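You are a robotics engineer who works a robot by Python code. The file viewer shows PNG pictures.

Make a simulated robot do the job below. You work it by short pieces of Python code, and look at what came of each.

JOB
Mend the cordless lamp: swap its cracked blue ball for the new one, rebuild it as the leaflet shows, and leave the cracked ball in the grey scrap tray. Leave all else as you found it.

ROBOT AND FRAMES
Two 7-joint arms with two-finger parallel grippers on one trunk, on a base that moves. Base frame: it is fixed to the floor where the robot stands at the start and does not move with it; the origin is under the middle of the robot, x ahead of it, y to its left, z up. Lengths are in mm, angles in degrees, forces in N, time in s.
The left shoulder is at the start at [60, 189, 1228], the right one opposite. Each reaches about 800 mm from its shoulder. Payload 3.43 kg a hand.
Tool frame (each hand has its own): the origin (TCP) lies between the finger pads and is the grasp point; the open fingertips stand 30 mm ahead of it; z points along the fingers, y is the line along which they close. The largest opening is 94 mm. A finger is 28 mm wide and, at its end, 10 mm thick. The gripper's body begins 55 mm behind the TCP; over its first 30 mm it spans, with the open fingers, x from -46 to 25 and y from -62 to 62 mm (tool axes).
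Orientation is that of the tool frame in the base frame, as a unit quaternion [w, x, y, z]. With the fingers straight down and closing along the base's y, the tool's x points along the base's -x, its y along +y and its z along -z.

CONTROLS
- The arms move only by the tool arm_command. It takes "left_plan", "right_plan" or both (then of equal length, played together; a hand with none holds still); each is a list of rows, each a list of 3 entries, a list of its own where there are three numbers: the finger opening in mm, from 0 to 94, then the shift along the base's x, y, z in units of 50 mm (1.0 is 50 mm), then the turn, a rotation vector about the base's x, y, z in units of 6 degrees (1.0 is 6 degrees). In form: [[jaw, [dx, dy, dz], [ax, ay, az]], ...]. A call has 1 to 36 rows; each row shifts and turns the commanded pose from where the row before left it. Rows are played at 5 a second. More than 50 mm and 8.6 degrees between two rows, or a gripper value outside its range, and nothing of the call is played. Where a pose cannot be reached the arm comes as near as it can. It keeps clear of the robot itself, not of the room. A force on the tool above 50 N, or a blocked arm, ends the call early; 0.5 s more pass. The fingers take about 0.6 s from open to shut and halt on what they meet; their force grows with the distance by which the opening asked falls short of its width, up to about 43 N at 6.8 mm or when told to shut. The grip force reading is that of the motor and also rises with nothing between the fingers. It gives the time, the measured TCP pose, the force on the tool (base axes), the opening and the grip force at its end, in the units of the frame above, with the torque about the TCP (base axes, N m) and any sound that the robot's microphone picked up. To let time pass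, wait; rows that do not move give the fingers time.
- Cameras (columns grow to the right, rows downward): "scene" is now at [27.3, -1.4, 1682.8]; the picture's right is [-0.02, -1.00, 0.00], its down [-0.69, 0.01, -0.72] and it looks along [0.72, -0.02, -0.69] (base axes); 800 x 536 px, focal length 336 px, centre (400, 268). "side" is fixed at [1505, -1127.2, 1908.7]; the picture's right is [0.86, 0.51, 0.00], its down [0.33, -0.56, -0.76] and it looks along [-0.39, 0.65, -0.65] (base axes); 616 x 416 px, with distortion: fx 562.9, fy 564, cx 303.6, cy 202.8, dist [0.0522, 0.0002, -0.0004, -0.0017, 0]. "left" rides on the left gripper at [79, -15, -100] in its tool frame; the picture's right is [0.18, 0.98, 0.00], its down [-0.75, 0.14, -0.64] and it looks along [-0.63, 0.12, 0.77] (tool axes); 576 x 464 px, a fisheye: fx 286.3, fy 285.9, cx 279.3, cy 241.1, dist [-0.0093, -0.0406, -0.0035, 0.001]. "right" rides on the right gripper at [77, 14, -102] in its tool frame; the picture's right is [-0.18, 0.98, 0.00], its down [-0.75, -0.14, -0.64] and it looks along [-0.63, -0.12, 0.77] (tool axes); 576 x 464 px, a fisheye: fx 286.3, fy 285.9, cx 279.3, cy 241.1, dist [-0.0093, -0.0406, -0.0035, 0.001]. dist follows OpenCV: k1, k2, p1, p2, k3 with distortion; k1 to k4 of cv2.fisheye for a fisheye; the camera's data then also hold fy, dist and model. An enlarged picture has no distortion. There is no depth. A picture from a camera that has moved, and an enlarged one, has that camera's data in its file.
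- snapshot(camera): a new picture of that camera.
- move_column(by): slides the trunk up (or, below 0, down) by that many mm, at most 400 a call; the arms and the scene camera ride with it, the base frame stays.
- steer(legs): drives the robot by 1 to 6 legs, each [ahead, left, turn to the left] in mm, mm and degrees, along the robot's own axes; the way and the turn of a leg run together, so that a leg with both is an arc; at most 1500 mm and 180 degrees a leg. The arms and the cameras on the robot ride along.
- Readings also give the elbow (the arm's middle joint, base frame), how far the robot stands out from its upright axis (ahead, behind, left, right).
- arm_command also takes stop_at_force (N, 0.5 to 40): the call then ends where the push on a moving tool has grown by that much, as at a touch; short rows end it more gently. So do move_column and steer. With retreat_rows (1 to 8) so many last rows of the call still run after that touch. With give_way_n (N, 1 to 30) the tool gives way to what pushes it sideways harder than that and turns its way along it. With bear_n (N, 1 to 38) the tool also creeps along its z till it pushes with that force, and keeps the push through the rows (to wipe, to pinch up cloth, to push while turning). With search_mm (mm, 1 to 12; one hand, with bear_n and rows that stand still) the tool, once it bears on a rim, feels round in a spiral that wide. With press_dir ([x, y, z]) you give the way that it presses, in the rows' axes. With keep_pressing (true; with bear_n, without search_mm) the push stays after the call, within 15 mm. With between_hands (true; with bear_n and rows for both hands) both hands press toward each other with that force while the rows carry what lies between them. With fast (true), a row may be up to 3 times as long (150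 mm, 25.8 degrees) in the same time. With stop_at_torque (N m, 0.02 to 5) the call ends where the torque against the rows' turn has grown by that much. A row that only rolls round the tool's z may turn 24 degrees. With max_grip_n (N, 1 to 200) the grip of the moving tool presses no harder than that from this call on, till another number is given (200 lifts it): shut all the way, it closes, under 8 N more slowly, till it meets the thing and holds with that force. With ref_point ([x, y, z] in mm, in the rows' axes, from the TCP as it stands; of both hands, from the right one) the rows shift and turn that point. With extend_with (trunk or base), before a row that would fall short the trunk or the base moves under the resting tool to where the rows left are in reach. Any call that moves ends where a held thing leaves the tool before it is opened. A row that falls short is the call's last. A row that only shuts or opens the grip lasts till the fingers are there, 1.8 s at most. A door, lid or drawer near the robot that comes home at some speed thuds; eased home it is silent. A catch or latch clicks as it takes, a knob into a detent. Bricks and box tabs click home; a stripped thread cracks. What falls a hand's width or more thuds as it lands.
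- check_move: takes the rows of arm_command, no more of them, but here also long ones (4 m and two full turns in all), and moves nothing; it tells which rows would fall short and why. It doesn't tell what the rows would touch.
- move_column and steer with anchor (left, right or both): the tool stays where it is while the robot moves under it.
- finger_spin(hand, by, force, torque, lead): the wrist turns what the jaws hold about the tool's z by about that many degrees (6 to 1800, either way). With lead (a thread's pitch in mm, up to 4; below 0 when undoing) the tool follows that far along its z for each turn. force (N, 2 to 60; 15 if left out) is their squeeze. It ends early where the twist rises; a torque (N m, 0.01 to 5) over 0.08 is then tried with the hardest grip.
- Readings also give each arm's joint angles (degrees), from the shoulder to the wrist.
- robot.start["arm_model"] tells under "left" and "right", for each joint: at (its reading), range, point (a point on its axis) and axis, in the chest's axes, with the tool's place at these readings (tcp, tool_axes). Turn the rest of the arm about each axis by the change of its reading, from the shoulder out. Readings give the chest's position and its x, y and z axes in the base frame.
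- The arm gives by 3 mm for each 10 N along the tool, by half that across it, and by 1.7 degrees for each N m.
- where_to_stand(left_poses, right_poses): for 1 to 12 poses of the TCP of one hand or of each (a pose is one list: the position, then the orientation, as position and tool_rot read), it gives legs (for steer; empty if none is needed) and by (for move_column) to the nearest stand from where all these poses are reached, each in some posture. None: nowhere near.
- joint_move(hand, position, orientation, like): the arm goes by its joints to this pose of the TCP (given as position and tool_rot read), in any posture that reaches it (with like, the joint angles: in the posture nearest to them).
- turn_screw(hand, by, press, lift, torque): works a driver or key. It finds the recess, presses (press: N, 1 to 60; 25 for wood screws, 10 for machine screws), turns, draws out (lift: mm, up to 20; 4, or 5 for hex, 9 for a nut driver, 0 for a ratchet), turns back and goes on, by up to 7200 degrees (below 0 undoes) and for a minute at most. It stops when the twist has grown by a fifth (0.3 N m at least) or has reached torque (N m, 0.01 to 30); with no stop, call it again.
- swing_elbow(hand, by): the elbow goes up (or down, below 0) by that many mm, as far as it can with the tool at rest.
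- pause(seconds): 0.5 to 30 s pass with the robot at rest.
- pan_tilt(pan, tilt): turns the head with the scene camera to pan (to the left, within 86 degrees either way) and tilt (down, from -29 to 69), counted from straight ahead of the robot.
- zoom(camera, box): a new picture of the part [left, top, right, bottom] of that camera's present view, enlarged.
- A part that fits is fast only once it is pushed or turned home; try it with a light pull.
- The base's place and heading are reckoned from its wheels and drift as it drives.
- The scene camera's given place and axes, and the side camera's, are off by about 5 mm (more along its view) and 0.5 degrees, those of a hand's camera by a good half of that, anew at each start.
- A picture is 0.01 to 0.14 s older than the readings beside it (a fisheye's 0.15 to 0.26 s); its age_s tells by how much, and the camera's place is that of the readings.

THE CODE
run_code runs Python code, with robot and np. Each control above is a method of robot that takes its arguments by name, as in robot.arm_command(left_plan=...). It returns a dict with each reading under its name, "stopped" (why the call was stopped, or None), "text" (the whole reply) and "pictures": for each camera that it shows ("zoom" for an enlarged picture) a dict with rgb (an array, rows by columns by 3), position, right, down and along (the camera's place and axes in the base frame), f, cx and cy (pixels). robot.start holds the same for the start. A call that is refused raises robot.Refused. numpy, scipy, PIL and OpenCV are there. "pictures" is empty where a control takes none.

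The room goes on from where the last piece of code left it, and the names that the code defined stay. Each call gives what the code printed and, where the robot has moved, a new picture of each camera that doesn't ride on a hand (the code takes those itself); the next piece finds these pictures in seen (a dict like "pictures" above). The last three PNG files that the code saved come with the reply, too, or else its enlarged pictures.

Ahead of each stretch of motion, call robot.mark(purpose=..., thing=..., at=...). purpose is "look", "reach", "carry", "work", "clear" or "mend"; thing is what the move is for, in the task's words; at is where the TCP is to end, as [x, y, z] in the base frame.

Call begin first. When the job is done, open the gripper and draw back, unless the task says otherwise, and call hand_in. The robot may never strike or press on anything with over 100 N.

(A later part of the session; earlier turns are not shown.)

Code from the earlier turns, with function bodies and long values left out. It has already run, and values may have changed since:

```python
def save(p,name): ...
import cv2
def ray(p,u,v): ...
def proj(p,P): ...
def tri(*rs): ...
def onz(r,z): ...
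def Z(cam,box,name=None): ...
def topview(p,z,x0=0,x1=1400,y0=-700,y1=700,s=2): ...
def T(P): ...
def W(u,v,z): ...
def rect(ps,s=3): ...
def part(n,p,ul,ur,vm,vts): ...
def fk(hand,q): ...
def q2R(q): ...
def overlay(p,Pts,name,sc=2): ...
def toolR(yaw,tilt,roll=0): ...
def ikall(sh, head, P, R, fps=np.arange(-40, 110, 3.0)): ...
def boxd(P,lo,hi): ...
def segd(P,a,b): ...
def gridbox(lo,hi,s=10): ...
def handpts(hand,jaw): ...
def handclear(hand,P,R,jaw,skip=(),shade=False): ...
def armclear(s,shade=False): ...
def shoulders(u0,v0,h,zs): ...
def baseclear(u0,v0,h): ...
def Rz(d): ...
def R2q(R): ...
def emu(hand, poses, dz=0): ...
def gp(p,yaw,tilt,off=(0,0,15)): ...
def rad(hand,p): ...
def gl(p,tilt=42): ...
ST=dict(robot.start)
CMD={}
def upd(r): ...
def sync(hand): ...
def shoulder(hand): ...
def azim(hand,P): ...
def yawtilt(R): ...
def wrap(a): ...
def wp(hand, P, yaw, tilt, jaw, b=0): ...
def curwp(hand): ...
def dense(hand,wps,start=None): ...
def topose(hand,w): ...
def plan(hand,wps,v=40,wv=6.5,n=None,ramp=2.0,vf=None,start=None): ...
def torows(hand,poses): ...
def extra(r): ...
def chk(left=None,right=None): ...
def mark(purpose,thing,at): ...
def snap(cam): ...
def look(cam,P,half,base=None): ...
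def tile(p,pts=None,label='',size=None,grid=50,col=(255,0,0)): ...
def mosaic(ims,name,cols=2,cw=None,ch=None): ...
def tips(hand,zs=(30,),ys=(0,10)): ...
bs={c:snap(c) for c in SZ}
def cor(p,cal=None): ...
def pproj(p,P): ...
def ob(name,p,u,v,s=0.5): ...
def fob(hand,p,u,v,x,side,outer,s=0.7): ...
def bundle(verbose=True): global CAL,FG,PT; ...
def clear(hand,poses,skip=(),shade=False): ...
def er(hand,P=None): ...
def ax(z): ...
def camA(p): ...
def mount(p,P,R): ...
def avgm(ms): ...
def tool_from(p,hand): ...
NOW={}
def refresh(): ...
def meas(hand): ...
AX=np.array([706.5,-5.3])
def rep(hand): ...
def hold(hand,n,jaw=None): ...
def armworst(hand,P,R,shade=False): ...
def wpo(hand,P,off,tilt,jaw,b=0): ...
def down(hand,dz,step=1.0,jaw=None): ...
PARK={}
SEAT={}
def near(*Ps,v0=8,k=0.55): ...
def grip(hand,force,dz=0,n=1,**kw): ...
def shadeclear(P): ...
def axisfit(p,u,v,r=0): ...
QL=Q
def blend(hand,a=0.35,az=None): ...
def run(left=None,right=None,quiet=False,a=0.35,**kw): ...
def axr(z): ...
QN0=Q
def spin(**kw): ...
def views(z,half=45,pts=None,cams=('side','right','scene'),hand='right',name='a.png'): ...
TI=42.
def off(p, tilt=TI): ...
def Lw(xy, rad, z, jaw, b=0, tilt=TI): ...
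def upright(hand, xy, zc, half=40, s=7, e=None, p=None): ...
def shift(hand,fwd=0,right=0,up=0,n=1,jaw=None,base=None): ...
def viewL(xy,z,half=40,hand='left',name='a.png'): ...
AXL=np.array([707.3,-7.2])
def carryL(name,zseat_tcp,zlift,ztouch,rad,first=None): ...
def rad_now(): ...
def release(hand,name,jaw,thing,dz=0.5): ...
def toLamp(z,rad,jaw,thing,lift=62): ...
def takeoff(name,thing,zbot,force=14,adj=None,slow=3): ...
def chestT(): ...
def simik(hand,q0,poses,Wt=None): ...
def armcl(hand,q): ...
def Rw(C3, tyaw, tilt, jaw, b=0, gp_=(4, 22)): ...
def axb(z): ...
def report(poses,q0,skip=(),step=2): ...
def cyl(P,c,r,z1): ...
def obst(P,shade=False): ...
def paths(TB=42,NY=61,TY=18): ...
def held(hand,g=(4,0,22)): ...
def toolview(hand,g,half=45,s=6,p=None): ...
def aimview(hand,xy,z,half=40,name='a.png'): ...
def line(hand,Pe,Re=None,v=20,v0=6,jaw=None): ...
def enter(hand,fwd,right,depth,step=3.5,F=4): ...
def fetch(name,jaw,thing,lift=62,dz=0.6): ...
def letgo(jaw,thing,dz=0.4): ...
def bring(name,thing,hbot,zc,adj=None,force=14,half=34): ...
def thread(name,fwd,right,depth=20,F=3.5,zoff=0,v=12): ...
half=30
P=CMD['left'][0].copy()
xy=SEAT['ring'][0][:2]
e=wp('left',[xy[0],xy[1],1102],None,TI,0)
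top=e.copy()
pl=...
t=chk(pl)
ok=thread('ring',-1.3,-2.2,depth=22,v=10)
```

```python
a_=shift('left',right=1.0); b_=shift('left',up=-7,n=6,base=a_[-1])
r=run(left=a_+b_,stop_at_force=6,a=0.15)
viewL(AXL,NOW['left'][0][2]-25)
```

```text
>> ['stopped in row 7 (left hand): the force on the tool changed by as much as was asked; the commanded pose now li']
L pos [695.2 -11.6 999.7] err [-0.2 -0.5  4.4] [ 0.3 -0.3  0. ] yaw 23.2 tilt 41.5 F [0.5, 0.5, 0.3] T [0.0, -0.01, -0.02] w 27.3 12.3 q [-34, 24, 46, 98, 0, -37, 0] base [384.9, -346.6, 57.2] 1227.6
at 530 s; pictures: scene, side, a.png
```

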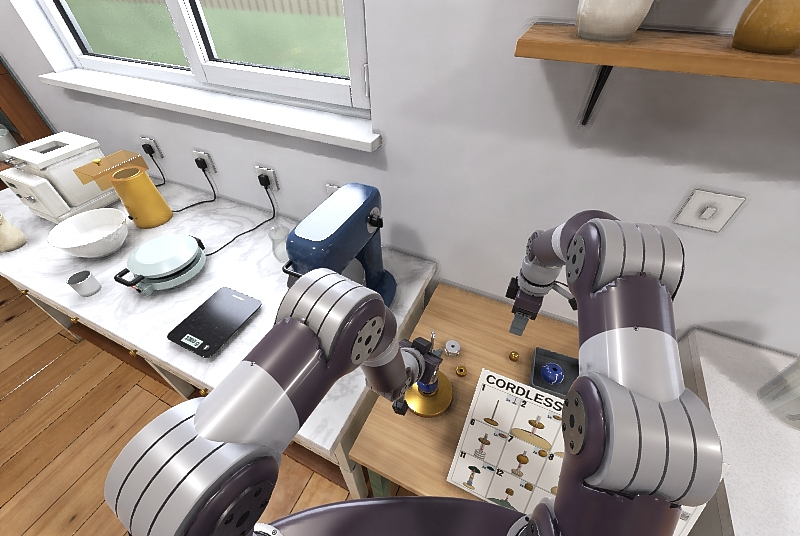

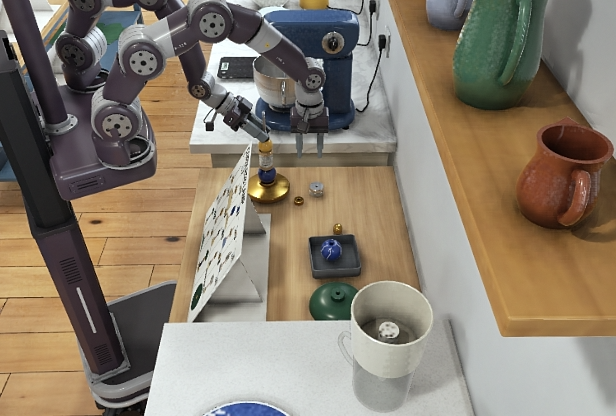

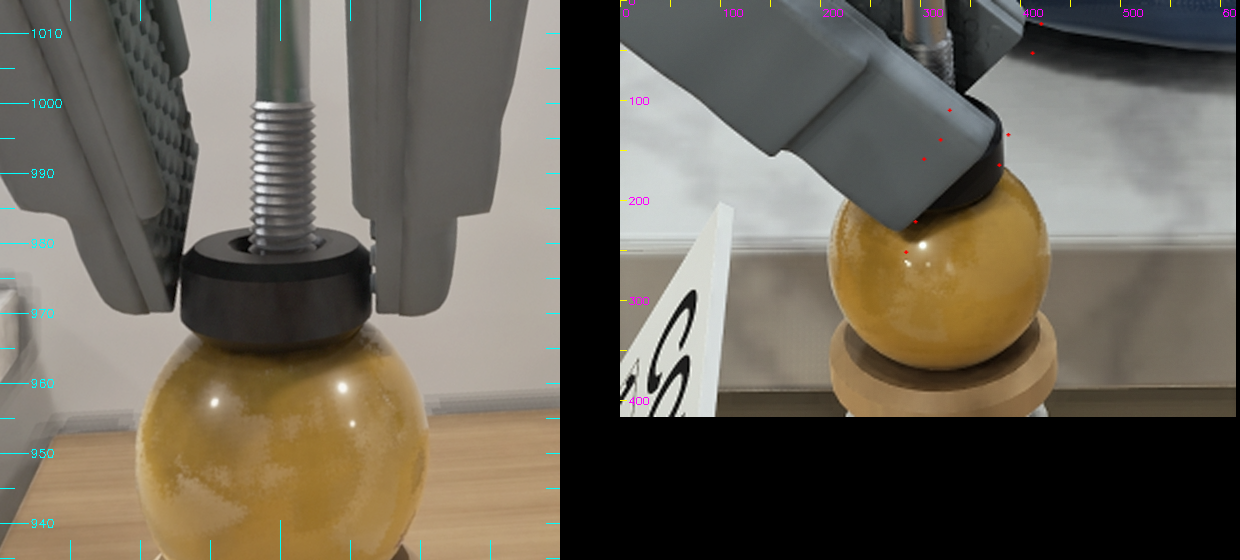

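```python
letgo(42,'black ring',dz=0.2)
PL=CMD['left'][0].copy(); Lp2=np.array([646.2,-31.1,835.0])
pl=plan('left',[Lw(AX,78,1002,42,35),Lw(AX,78,868,0,25,45),wp('left',Lp2,None,45,0)],v=30,vf=near(PL,Lp2,v0=7,k=0.45))
Pn=PARK['nut'][0]+[0,0,0.5]; print(Pn)
pr=plan('right',[wpo('right',Pn+[0,0,150],100,90,42,80),wpo('right',Pn,100,90,42)],v=30,vf=near(Pn,v0=6,k=0.4),n=len(pl))
t=chk(pl,pr); print(len(pl),t,[c[0] for c in clear('left',pl)],[c[0] for c in clear('right',pr,skip=('nut',))]); print(np.linalg.norm(np.diff([p[0] for p in pr],axis=0),axis=1).round())
if 'every row' in t:
    mark('reach','foot of the lamp (left) and brass nut (right)',Pn)
    r=run(pl,pr)
    mark('work','foot of the lamp (steady it)',Lp2-[0,0,6])
    r=run(left=hold('left',6),bear_n=15,press_dir=[0,0,-1],keep_pressing=True)
    Q={c:look(c,Pn-[0,0,25],40,bs[c]) for c in('side','right')}
    mosaic([tile(cor(Q[c]),np.vstack([tips('right'),[*NOW['right'][0][:2],796]])) for c in Q],'a.png')
```

```text
[825.91638806 -13.71452857 815.95323207]
12 every row is in reach [14.6, 14.6, 16.9, 33.5, 44.5, 43.5, 42.8, 42.3, 23.4, 9.1, 0.7, 0.0] [110.9, 96.0, 82.2, 73.6, 72.2, 69.5, 63.2, 32.3, 18.0, 15.7, 6.9, 4.0]
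[24. 27. 30. 34. 34. 34. 34. 24. 15.  9.  3.]
L pos [645.3 -32.6 835. ] err [-0.9 -1.5 -0. ] [-0.1  0.2 -0.1] yaw 23.3 tilt 45.2 F [1.2, 0.1, 0.1] T [0.0, -0.02, 0.02] w 12.9 0.1 q [-34, 50, 55, 81, 0, -51, 0] base [384.9, -346.6, 57.2] 1227.7
R pos [824.  -15.4 815.8] err [-2.  -1.7 -0.2] [ 0.4  0.1 -0. ] yaw 157.6 tilt 89.7 F [0.6, -0.4, 0.8] T [-0.02, 0.01, 0.03] w 41.5 0.0 q [0, 66, 28, 59, 0, 26, -100] base [384.9, -346.6, 57.2] 1227.7
L pos [645.9 -31.4 827.6] err [-0.   0.2 -7.4] [ 0.4 -0.5 -0.3] yaw 23.2 tilt 44.5 F [-2.5, -3.1, 14.7] T [0.02, -0.16, -0.04] w 0.0 30.9 q [-34, 52, 55, 79, 0, -52, 0] base [384.9, -346.7, 57.2] 1227.9
at 535 s; pictures: scene, side, a.png
```

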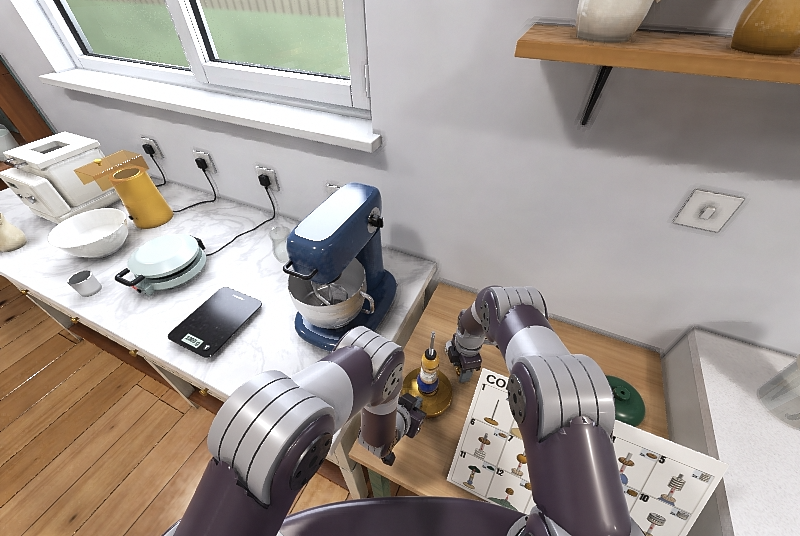

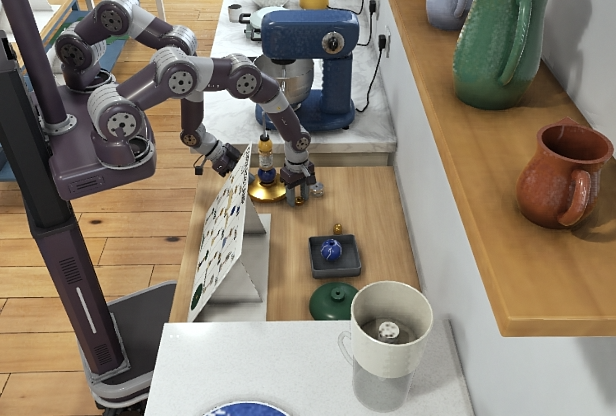

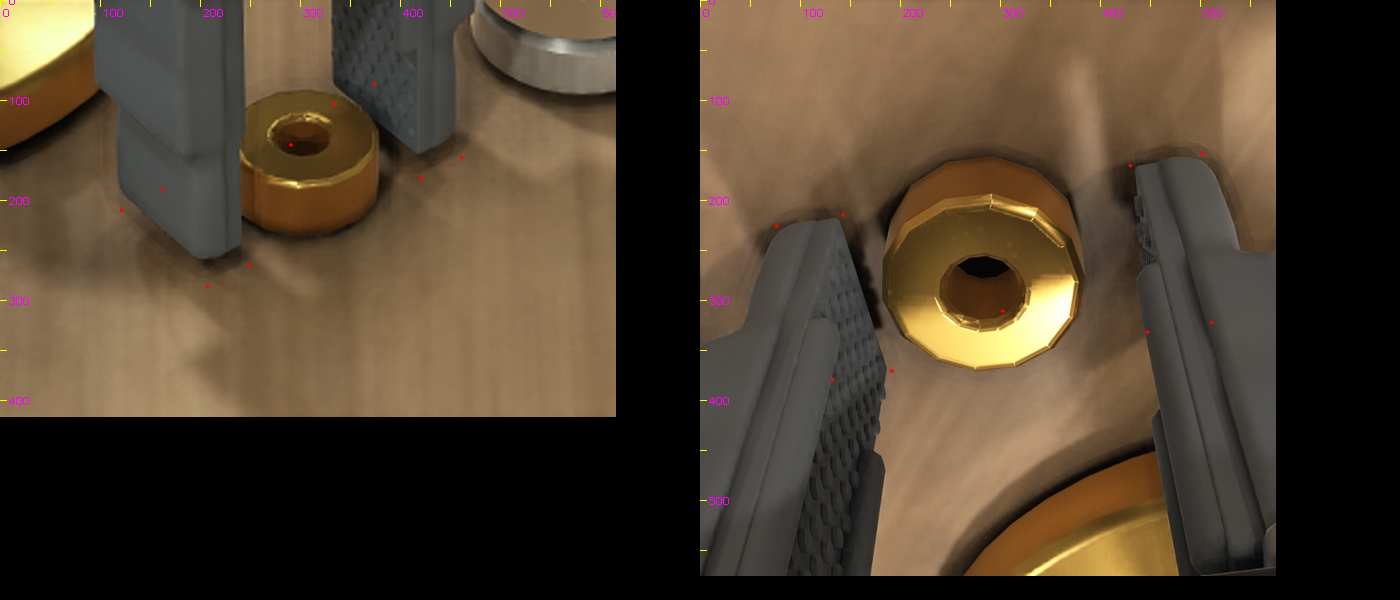

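```python
def intool(X,hand='right'): P,R=NOW[hand]; return (R.T@(np.array(X)-P)).round(1)
P,R=NOW['right']; w=ST['right_grip_width']/2
def tipuv(p,x,s,outer,hand='right'):
    P,R=NOW[hand]; w=ST[hand+'_grip_width']/2
    return pproj(cor(p),P+R@np.array([x/14*(14+FG[2]),s*(w+FG[0]+outer*(10+FG[1])),30+FG[3]]))[0].round(1)
for x in(14,-14):
    for s in(-1,1):
        print(x,s,[tipuv(Q['side'],x,s,o).tolist() for o in(0,1)],tipuv(Q['right'],x,s,0))
X,e=tri(ray(cor(Q['right']),283,289),ray(cor(Q['side']),301+2,136+20)); print(intool(X),e)
for zt in(17,19,21,23):
    o,d=ray(cor(Q['right']),283,289); t=(zt-(R.T@(o-P))[2])/(R.T@d)[2]; X=o+d*t; print(intool(X),'dia',201*pproj(cor(Q['right']),X)[1]/Q['right']['f'])
```

```text
14 -1 [[421.0, 172.5], [460.2, 152.6]] [139.3 220.3]
14 1 [[245.4, 261.7], [205.1, 282.1]] [434.4 169.9]
-14 -1 [[336.7, 101.0], [375.7, 81.5]] [187.  371.2]
-14 1 [[161.9, 188.5], [121.8, 208.6]] [450.7 331.2]
[ 1.7 -2.2 23.2] [0.4, 0.4]
[ 5.7 -1.5 17. ] dia 27.530415751613184
[ 4.6 -1.8 19. ] dia 28.005665129501885
[ 3.4 -2.  21. ] dia 28.480914507390548
[ 2.3 -2.3 23. ] dia 28.956163885279224
at 535 s; pictures: none, as the robot has not moved
```

```python
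rows=shift('right',fwd=-2.0,right=2.2,up=-2.5); r=run(right=rows+[(rows[-1][0],rows[-1][1],0)]*2,max_grip_n=20)
P=CMD['right'][0].copy(); AXR=np.array([707.8,-6.0])
e=wpo('right',axr(1062+33.5+7),60,90,0)
pr=plan('right',[wpo('right',P+[0,0,140],100,90,0,70),wpo('right',W(320,-168,1112),85,90,0,55),wpo('right',axr(1124),60,90,0,18),e],v=36,vf=near(P,e[:3],k=0.4))
t=chk(right=pr); print(len(pr),t,[c[0] for c in clear('right',pr,skip=('nut',))])
def topview_(z,half=35,name='a.png'):
    Q={c:look(c,axr(z),half,bs[c]) for c in('right','side','scene')}
    P,R=NOW['right']
    mosaic([tile(cor(Q[c]),[P+R@np.array([0,0,zz]) for zz in range(10,100,10)]) for c in Q],name)
    print({c:round(Q[c]['f']/pproj(cor(Q[c]),axr(z))[1],2) for c in Q}); return Q
if 'every row' in t:
    mark('carry','brass nut',axr(1022)); r=run(right=pr); Q=topview_(1062)
```

```text
R pos [826.9 -13.8 815.2] err [-1.  -0.8  1.8] [ 0.2  0.1 -0.1] yaw 157.6 tilt 89.7 F [0.7, -0.1, 1.3] T [0.0, -0.04, 0.03] w 28.1 16.5 q [0, 67, 28, 58, 1, 27, -101] base [384.9, -346.6, 57.2] 1228.0
17 every row is in reach [5.4, 15.5, 31.7, 46.4, 66.2, 65.3, 63.6, 61.5, 68.7, 85.7, 68.4, 43.3, 27.0, 25.5, 18.3, 9.1, 5.9]
R pos [ 707.2   -5.8 1103.4] err [-0.6  0.2  0.9] [ 0.2 -0.1  0.1] yaw 132.0 tilt 89.9 F [-0.8, 0.6, -0.9] T [0.02, -0.01, 0.01] w 28.1 16.2 q [-14, 20, 25, 87, 0, 47, -60] base [384.9, -346.7, 57.2] 1227.2
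{'right': np.float64(7.95), 'side': np.float64(5.58), 'scene': np.float64(7.34)}
at 541 s; pictures: scene, side, a.png
```

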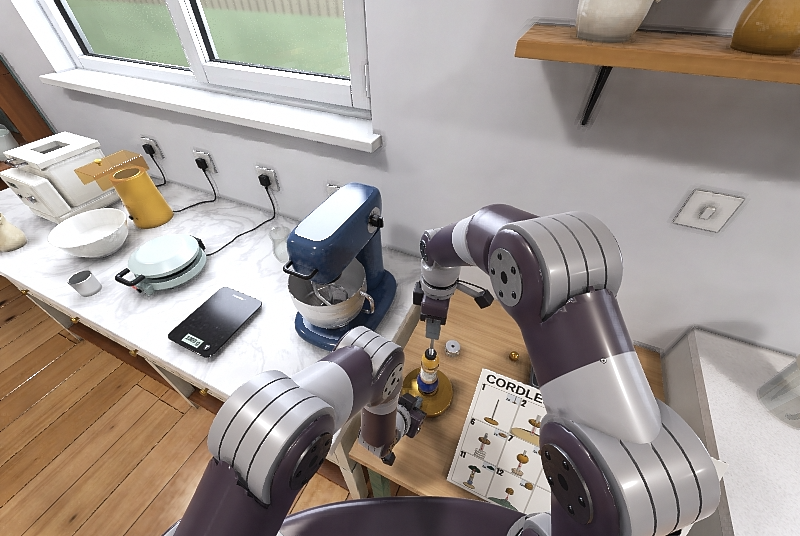

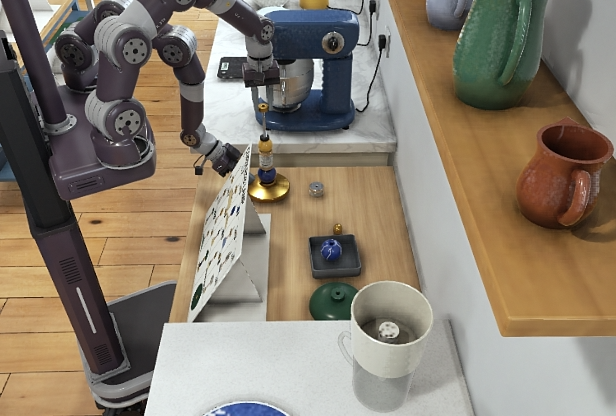

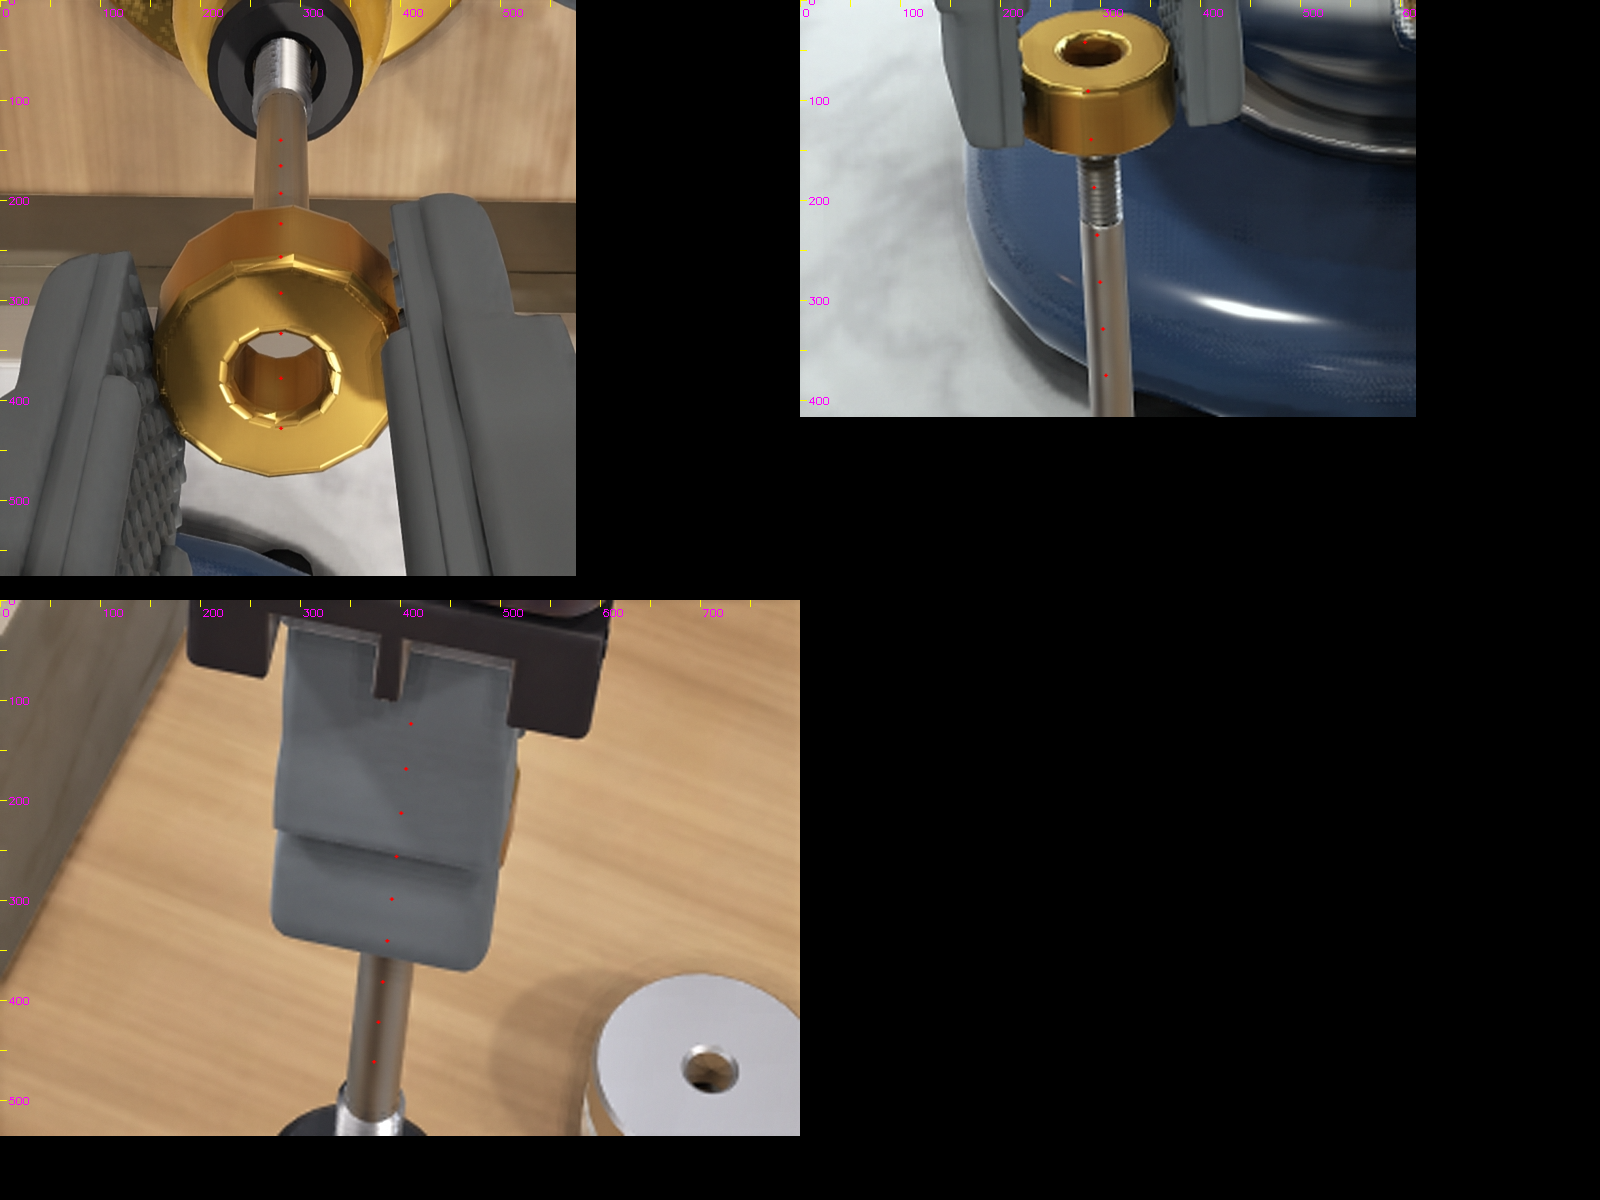

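```python
r=enter('right',0.4,-0.2,22,step=3,F=4)
if not r['stopped']:
    Pc=CMD['right'][0]; r=run(right=line('right',np.array([Pc[0],Pc[1],1037.]),v=12),a=0.15)
    if not r['stopped']: r=run(right=down('right',22,1.5),stop_at_force=4,a=0.15)
Q=topview_(NOW['right'][0][2]-28)
```

```text
R pos [ 708.3   -4.3 1079.1] err [ 1.1  1.5 -1.7] [ 0.1 -0.1  0.1] yaw 132.0 tilt 90.0 F [0.3, -0.4, -0.7] T [0.0, -0.02, -0.01] w 28.1 16.5 q [-14, 22, 27, 87, 0, 44, -60] base [384.9, -346.6, 57.2] 1227.2
R pos [ 706.6   -4.5 1037. ] err [-0.7  1.1 -0. ] [ 0.2 -0.1  0.1] yaw 132.1 tilt 89.9 F [0.5, 0.8, -0.7] T [-0.02, -0.01, 0.0] w 28.1 16.7 q [-14, 26, 29, 86, 0, 38, -60] base [384.9, -346.6, 57.2] 1227.2
  >> ['stopped in row 12 (right hand): the force on the tool changed by as much as was asked; the commanded pose now ']
R pos [ 707.5   -5.7 1021.1] err [ 0.2 -0.3  6.1] [ 0.1 -0.1 -0. ] yaw 132.0 tilt 90.0 F [3.8, -0.1, -1.7] T [-0.03, 0.03, 0.02] w 28.1 16.9 q [-14, 28, 30, 86, 0, 36, -60] base [384.9, -346.7, 57.2] 1227.1
{'right': np.float64(7.97), 'side': np.float64(5.42), 'scene': np.float64(6.89)}
at 548 s; pictures: scene, side, a.png
```

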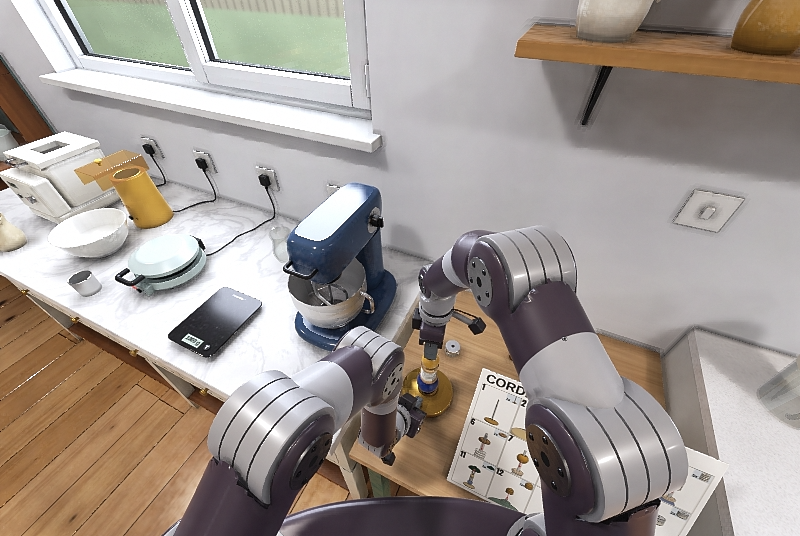

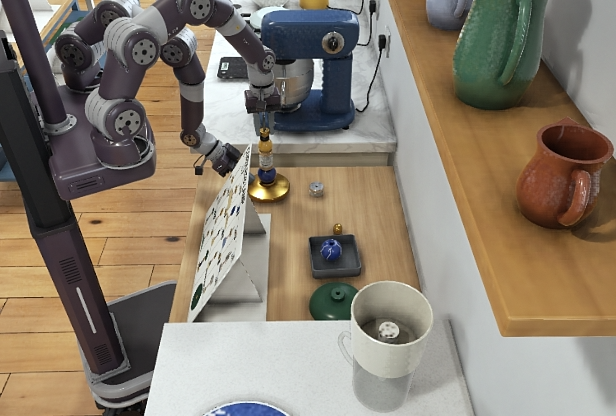

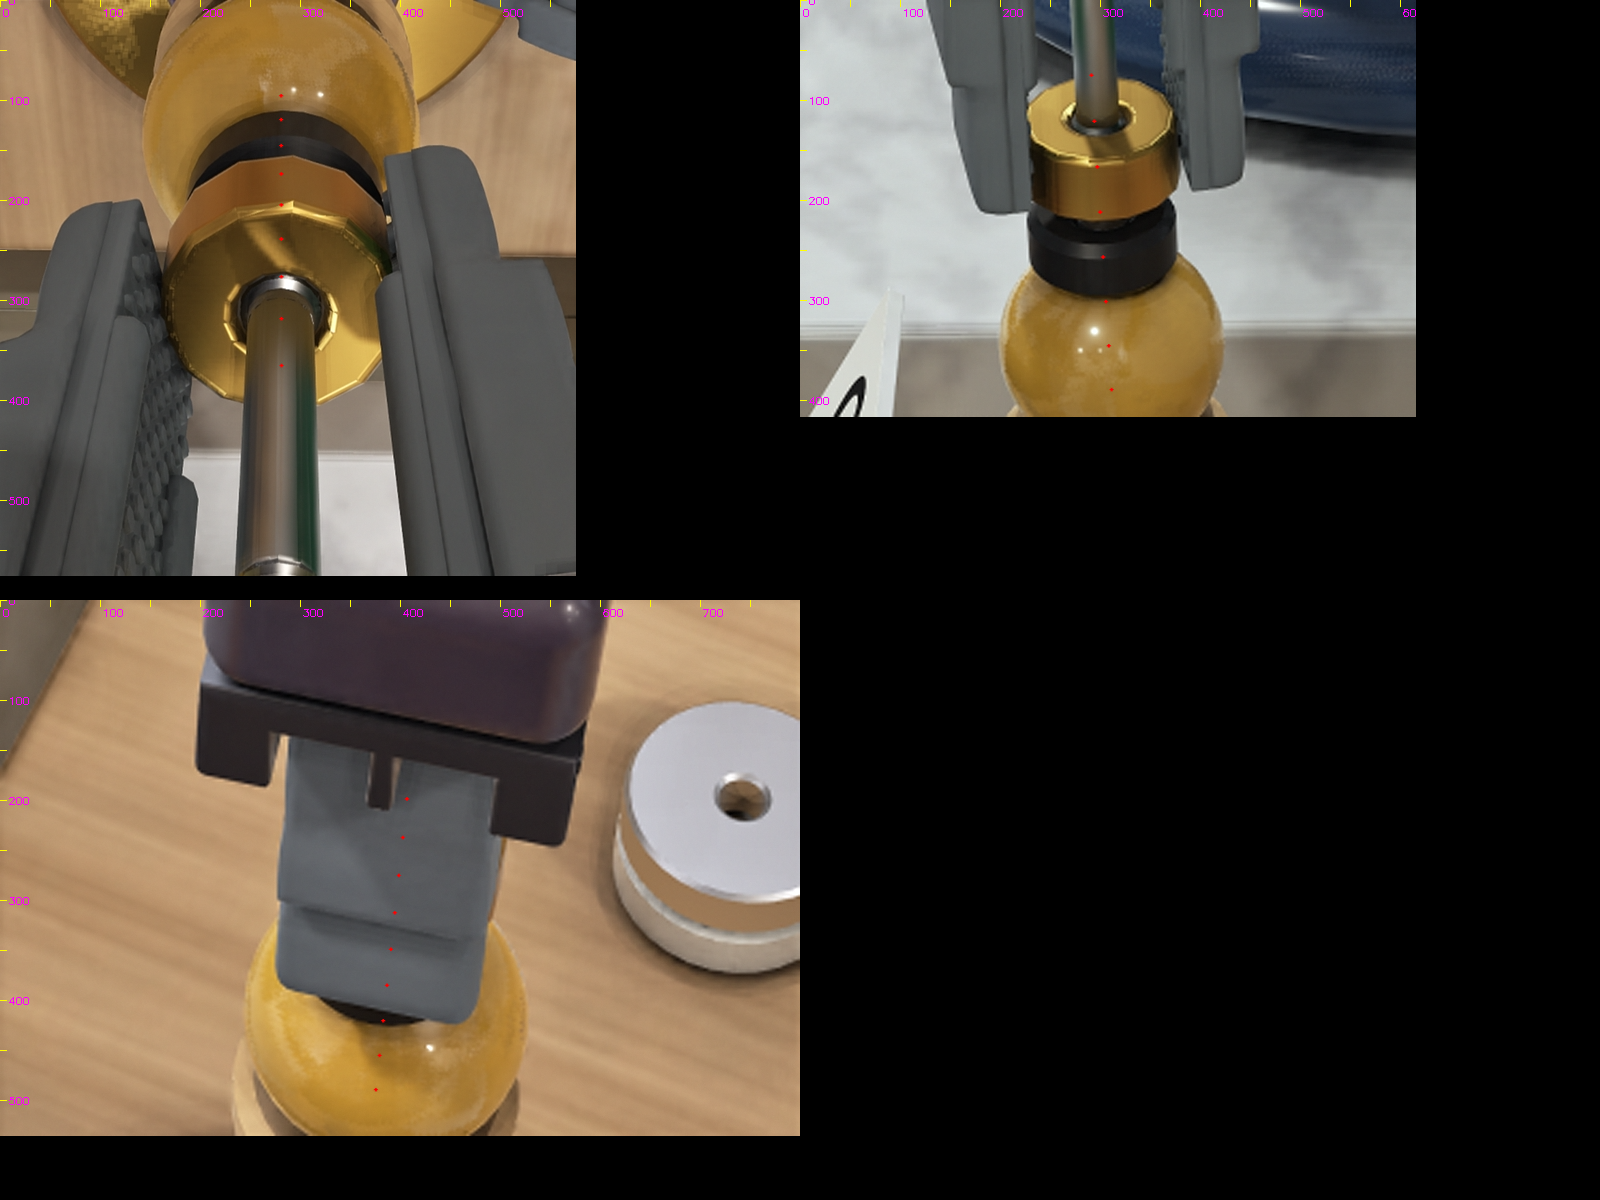

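```python
mark('work','brass nut (screw on)',axr(1014))
r=spin(by=1800,force=15,torque=0.3,lead=1.5)
Q=views(1000,pts=[ax(995)])
```

```text
>> ['fingers rolled: 1110.0', 'strokes: 7']
R pos [ 709.9   -6.3 1016.2] err [0. 0. 0.] [0. 0. 0.] yaw -79.0 tilt 89.5 F [-0.1, -0.3, 0.3] T [0.01, 0.04, -0.02] w 44.2 0.1 q [-14, 28, 31, 85, 0, 37, 151] base [384.9, -346.7, 57.2] 1227.2
L pos [645.9 -31.1 827.5] err [-0.   0.5 -4.9] [ 0.3 -0.4 -0.2] yaw 23.2 tilt 44.4 F [-1.1, -1.4, 16.1] T [0.02, -0.13, 0.01] w 0.0 31.4 q [-34, 52, 55, 79, 0, -52, 0] base [384.9, -346.7, 57.2] 1227.2
606.5
at 607 s; pictures: scene, side, a.png
```

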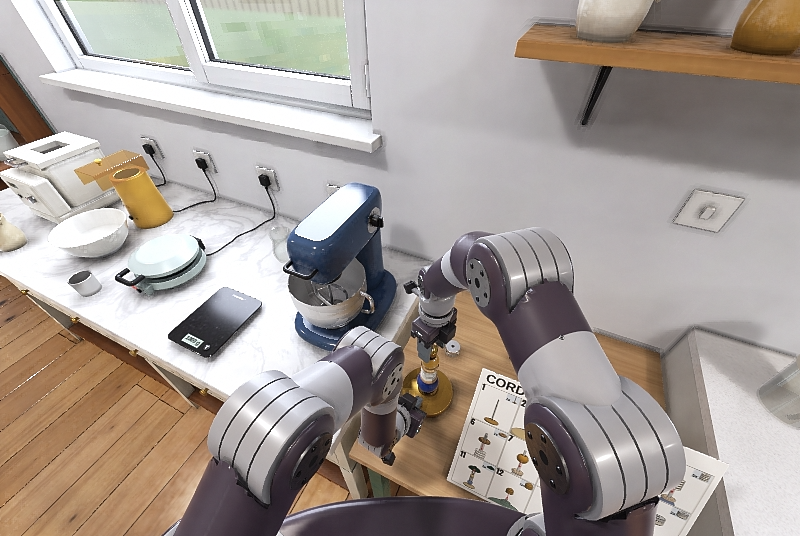

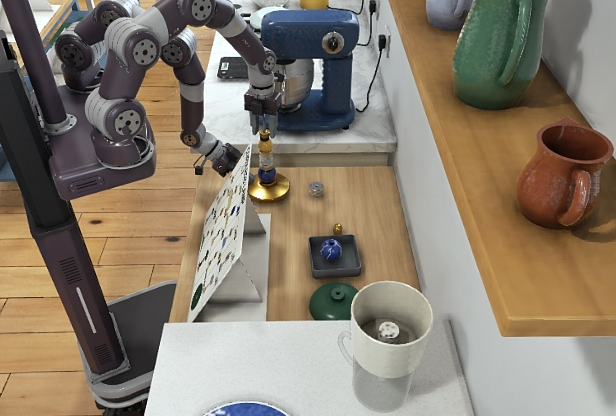

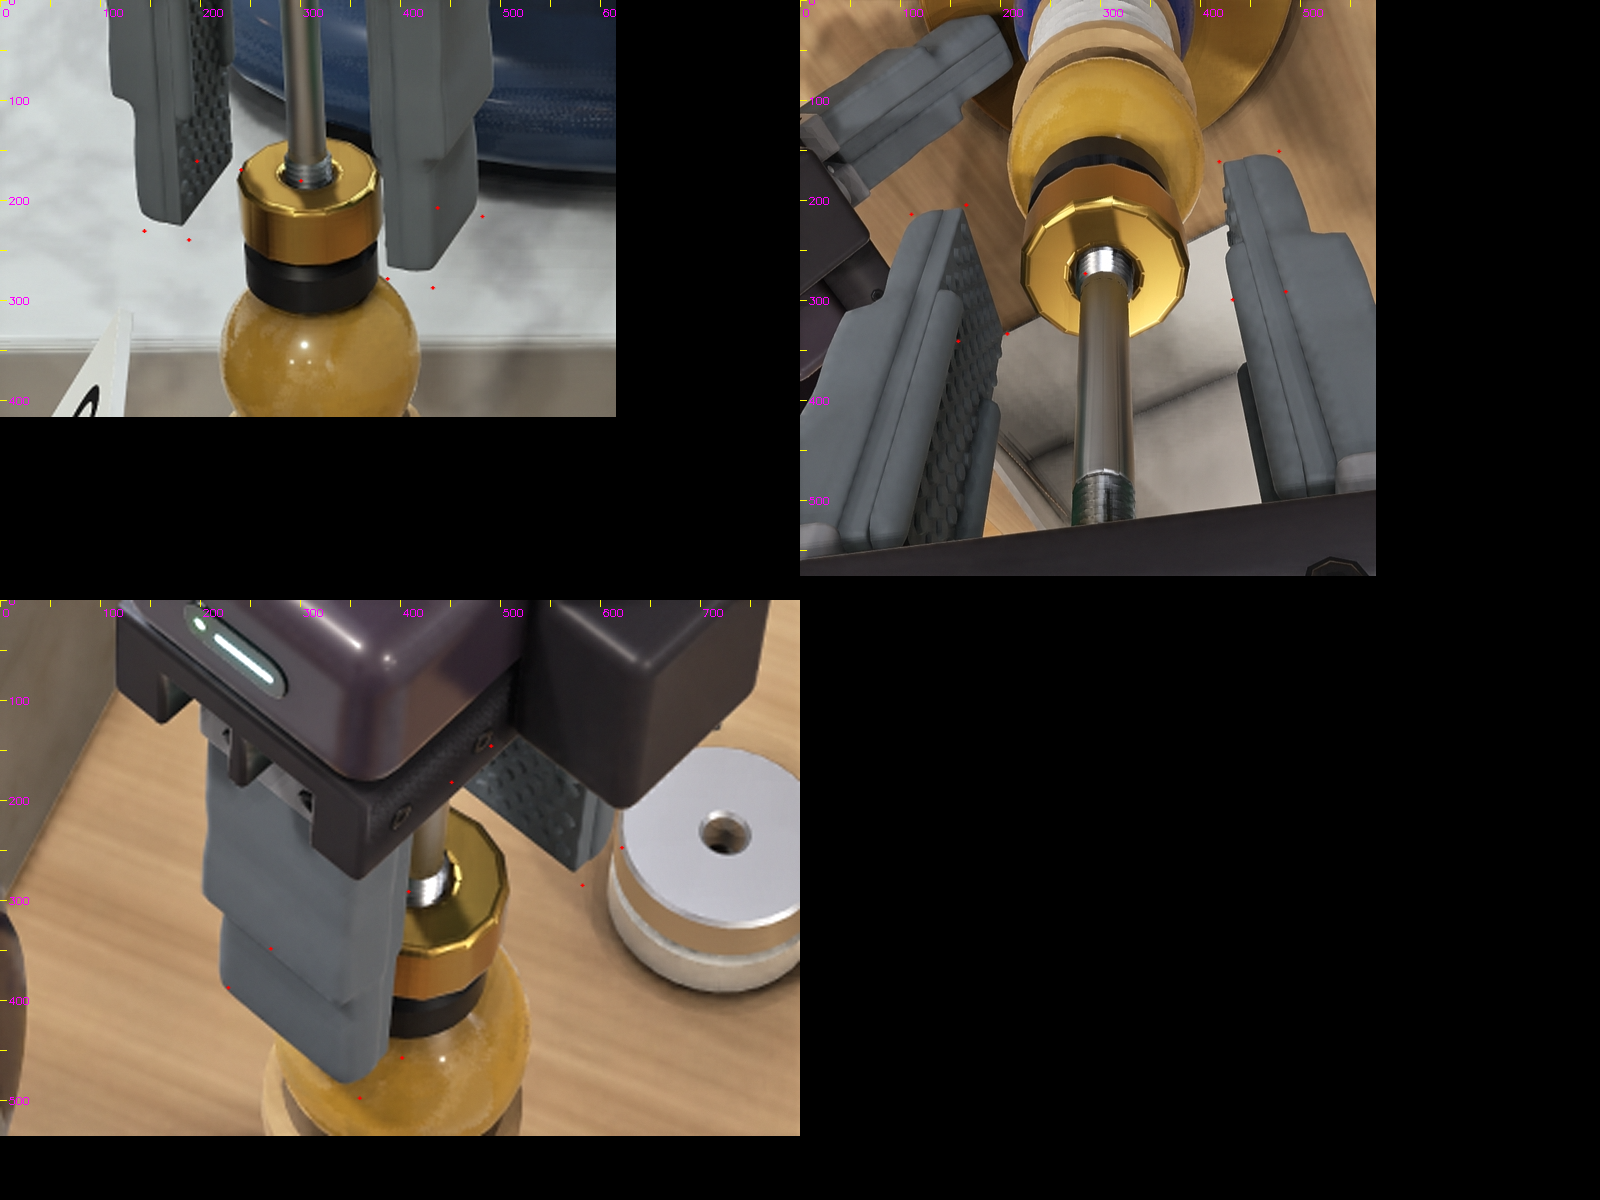

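```python
r=spin(by=1100,force=15,torque=0.3,lead=1.5)
Q=views(1000,pts=[ax(995)])
```

```text
>> ['fingers rolled: 325.0', 'strokes: 4', 'stopped: the twist at the wrist rose to the torque asked for']
R pos [ 711.4   -4.2 1017.4] err [0. 0. 0.] [0. 0. 0.] yaw -9.0 tilt 89.7 F [0.0, 0.1, 0.5] T [-0.02, 0.02, 0.0] w 44.2 0.0 q [-15, 29, 30, 85, -1, 37, 82] base [384.9, -346.6, 57.2] 1228.5
L pos [645.5 -32.  827.9] err [-0.3 -0.5 -4.5] [ 0.4 -0.4 -0.1] yaw 23.3 tilt 44.3 F [-1.7, 1.2, 15.6] T [0.11, -0.1, 0.03] w 0.0 30.9 q [-34, 52, 55, 79, 0, -52, 0] base [384.9, -346.6, 57.2] 1228.5
640.0
at 640 s; pictures: scene, side, a.png
```

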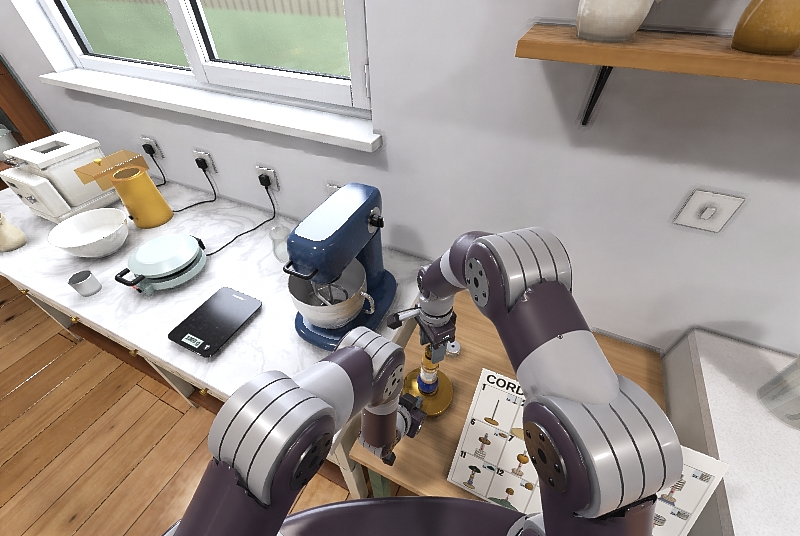

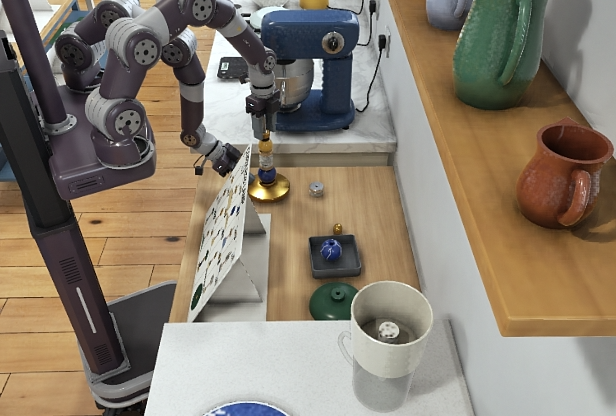

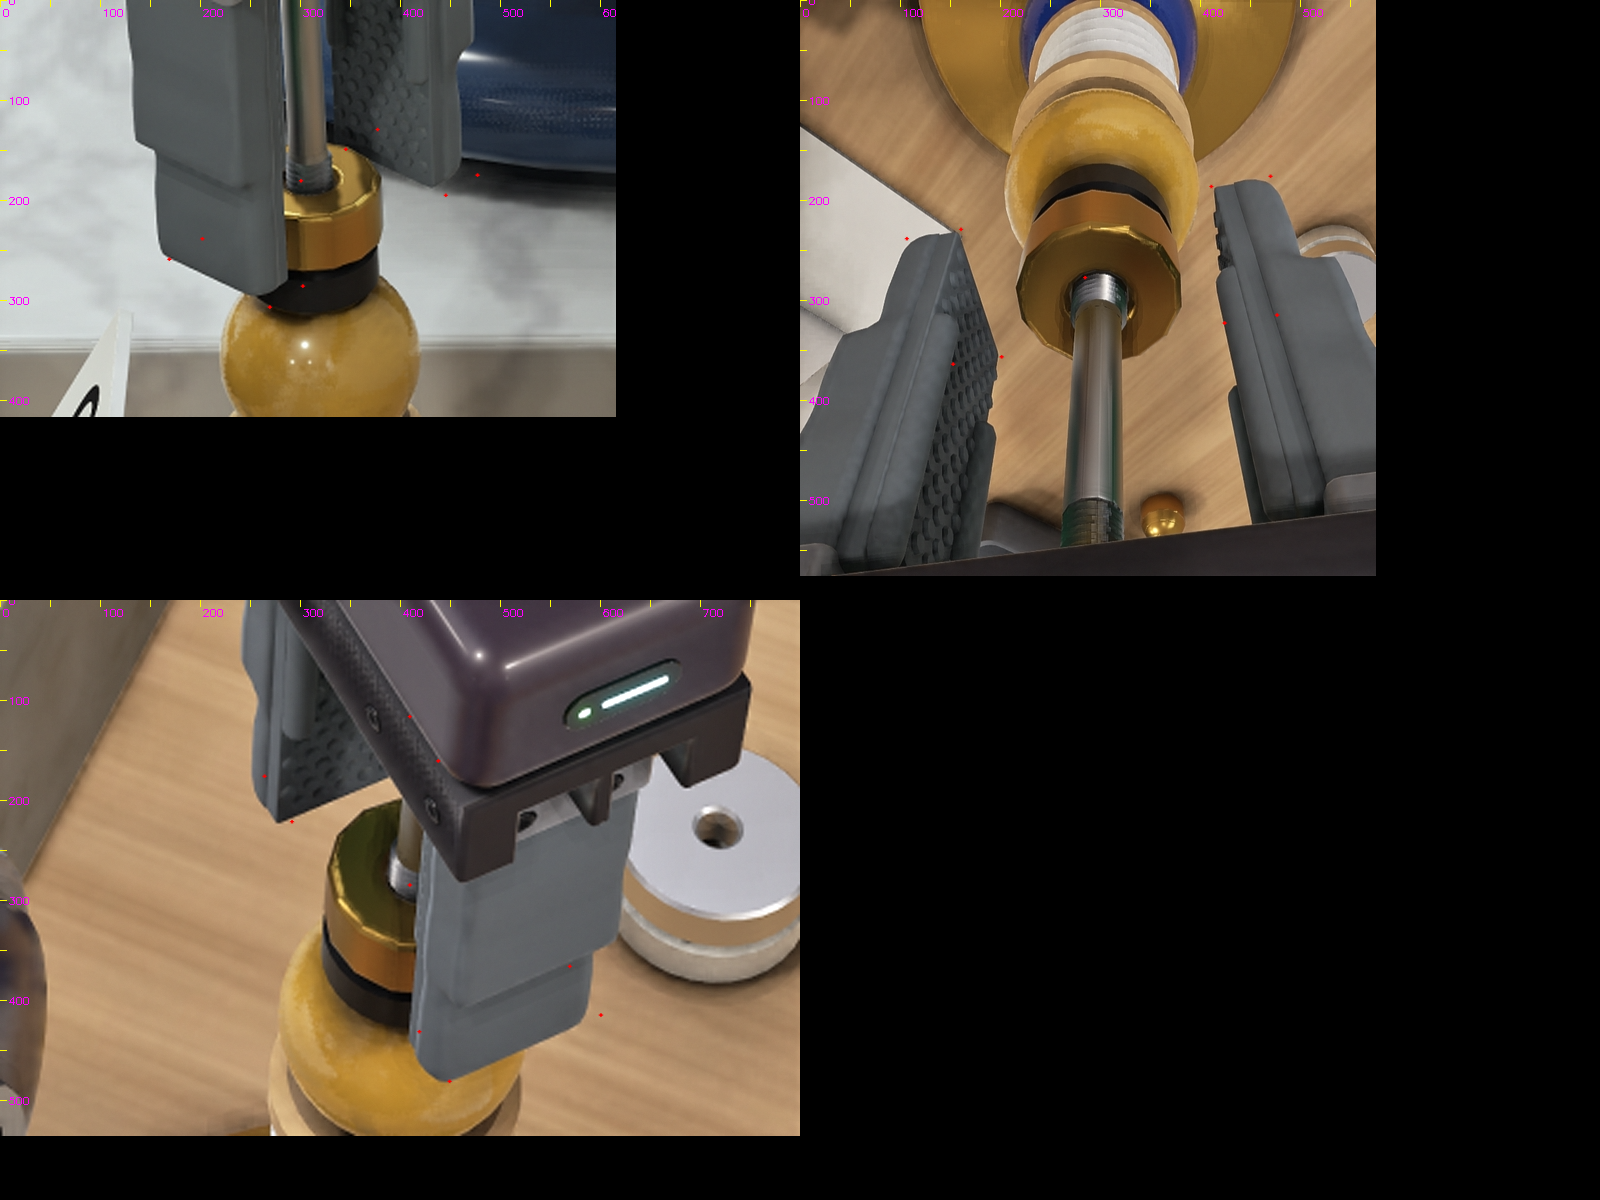

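```python
def warp(p,c,half=25,s=14):
    # picture mapped onto an upright plane through c facing the camera
    q=cor(p); d=np.array(c)-q['position']; n=np.array([d[1],-d[0],0]); n/=np.linalg.norm(n)
    a,b=np.meshgrid(np.arange(-half,half,1/s),np.arange(half,-half,-1/s))
    P=np.array(c)+a[...,None]*n+b[...,None]*np.array([0,0,1.])
    uv=proj(q,P.reshape(-1,3)).reshape(a.shape+(2,)).astype(np.float32); im=cv2.remap(p['rgb'],uv[...,0],uv[...,1],cv2.INTER_CUBIC).copy()
    for z in range(int(np.ceil(c[2]-half)),int(c[2]+half)):
        r_=int(round((c[2]+half-z)*s)); L_=30 if z%5==0 else 10; cv2.line(im,(0,r_),(L_,r_),(0,255,255),1); cv2.line(im,(im.shape[1]-L_,r_),(im.shape[1],r_),(0,255,255),1)
        if z%5==0: cv2.putText(im,str(z),(32,r_+4),0,0.4,(0,255,255))
    return im
nw=look('side',ax(985),35,bs['side'])
mosaic([warp(p,ax(985),25,11) for p in(QL['side'],QN0['side'],nw)],'a.png',cols=3,cw=555,ch=550)
```

```text
at 640 s; pictures: a.png
```

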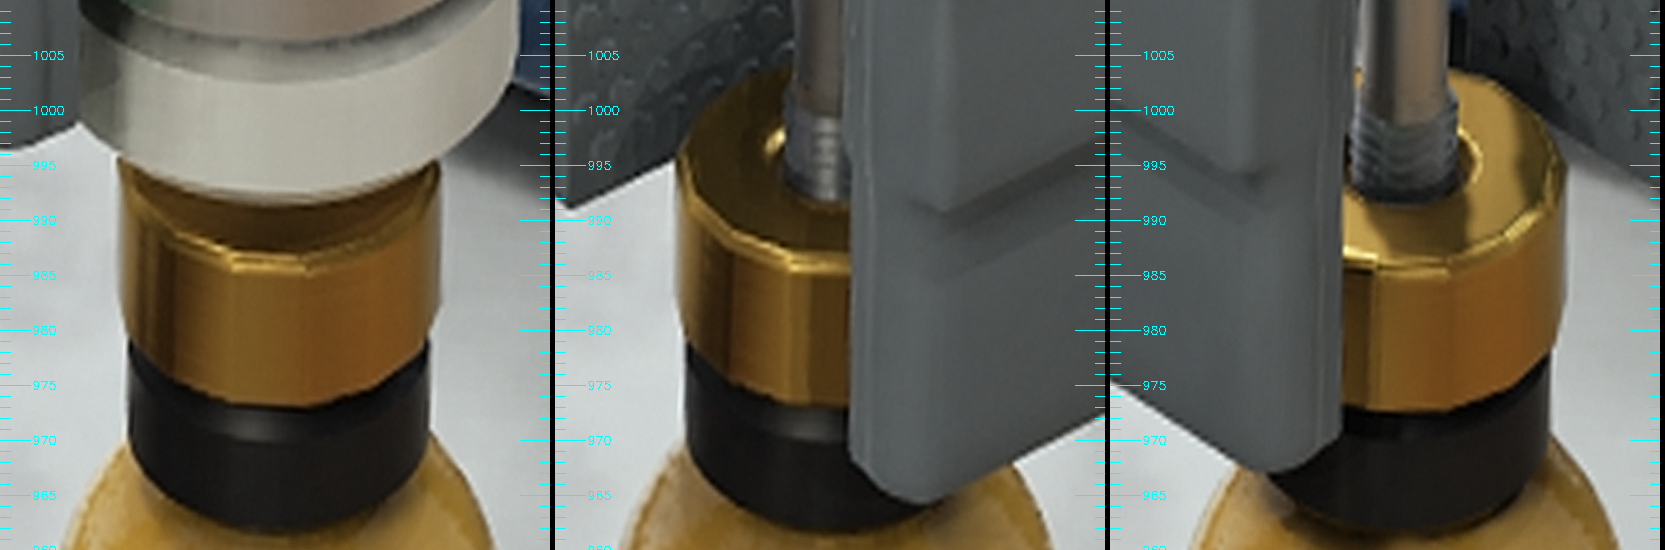

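```python
P=CMD['right'][0].copy(); o=curwp('right')[3]; print(o)
Pp=PARK['led'][0]+[0,0,-0.5]
mark('reach','light puck',Pp)
pr=plan('right',[wpo('right',[P[0],P[1],1122],o,90,46,22),wpo('right',W(335,-140,1110),-88,90,58,60),wpo('right',Pp+[0,0,150],-92,90,58,70),wpo('right',Pp,-92,90,58)],v=38,vf=near(P,Pp,k=0.45))
t=chk(right=pr); print(len(pr),t,clear('right',pr,skip=('puck','nut'))); qs=simik('right',ST['right_joint angles'],pr); print([armcl('right',q) for q in qs[-4:]])
if 'every row' in t:
    r=run(right=pr)
    Q={c:look(c,Pp-[0,0,20],45,bs[c]) for c in('side','right')}
    P,R=NOW['right']; mosaic([tile(cor(Q[c]),np.vstack([tips('right'),P+R@np.array([0,0,15.])])) for c in Q],'a.png')
```

```text
-80.64407467436841
18 every row is in reach [(9.6, 'rod'), (16.4, 'rod'), (16.6, 'rod'), (16.8, 'rod'), (25.2, 'rod'), (28.8, 'rod'), (46.7, 'rod'), (67.9, 'rod'), (83.3, 'rod'), (77.8, 'rod'), (83.8, 'rod'), (88.7, 'rod'), (87.8, 'lbase'), (59.0, 'lbase'), (38.2, 'table'), (21.5, 'table'), (11.6, 'table'), (8.2, 'table')]
[(74.4, 'rod'), (66.6, 'rod'), (62.5, 'rod'), (60.9, 'rod')]
R pos [848.9  55.  819.5] err [-0.8 -0.6 -0.8] [0.3 0.1 0. ] yaw -32.6 tilt 90.2 F [-0.4, 0.3, -0.6] T [-0.01, 0.01, -0.01] w 57.3 0.0 q [-2, 84, 14, 38, 0, 45, 92] base [384.9, -346.7, 57.2] 1228.5
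at 644 s; pictures: scene, side, a.png
```

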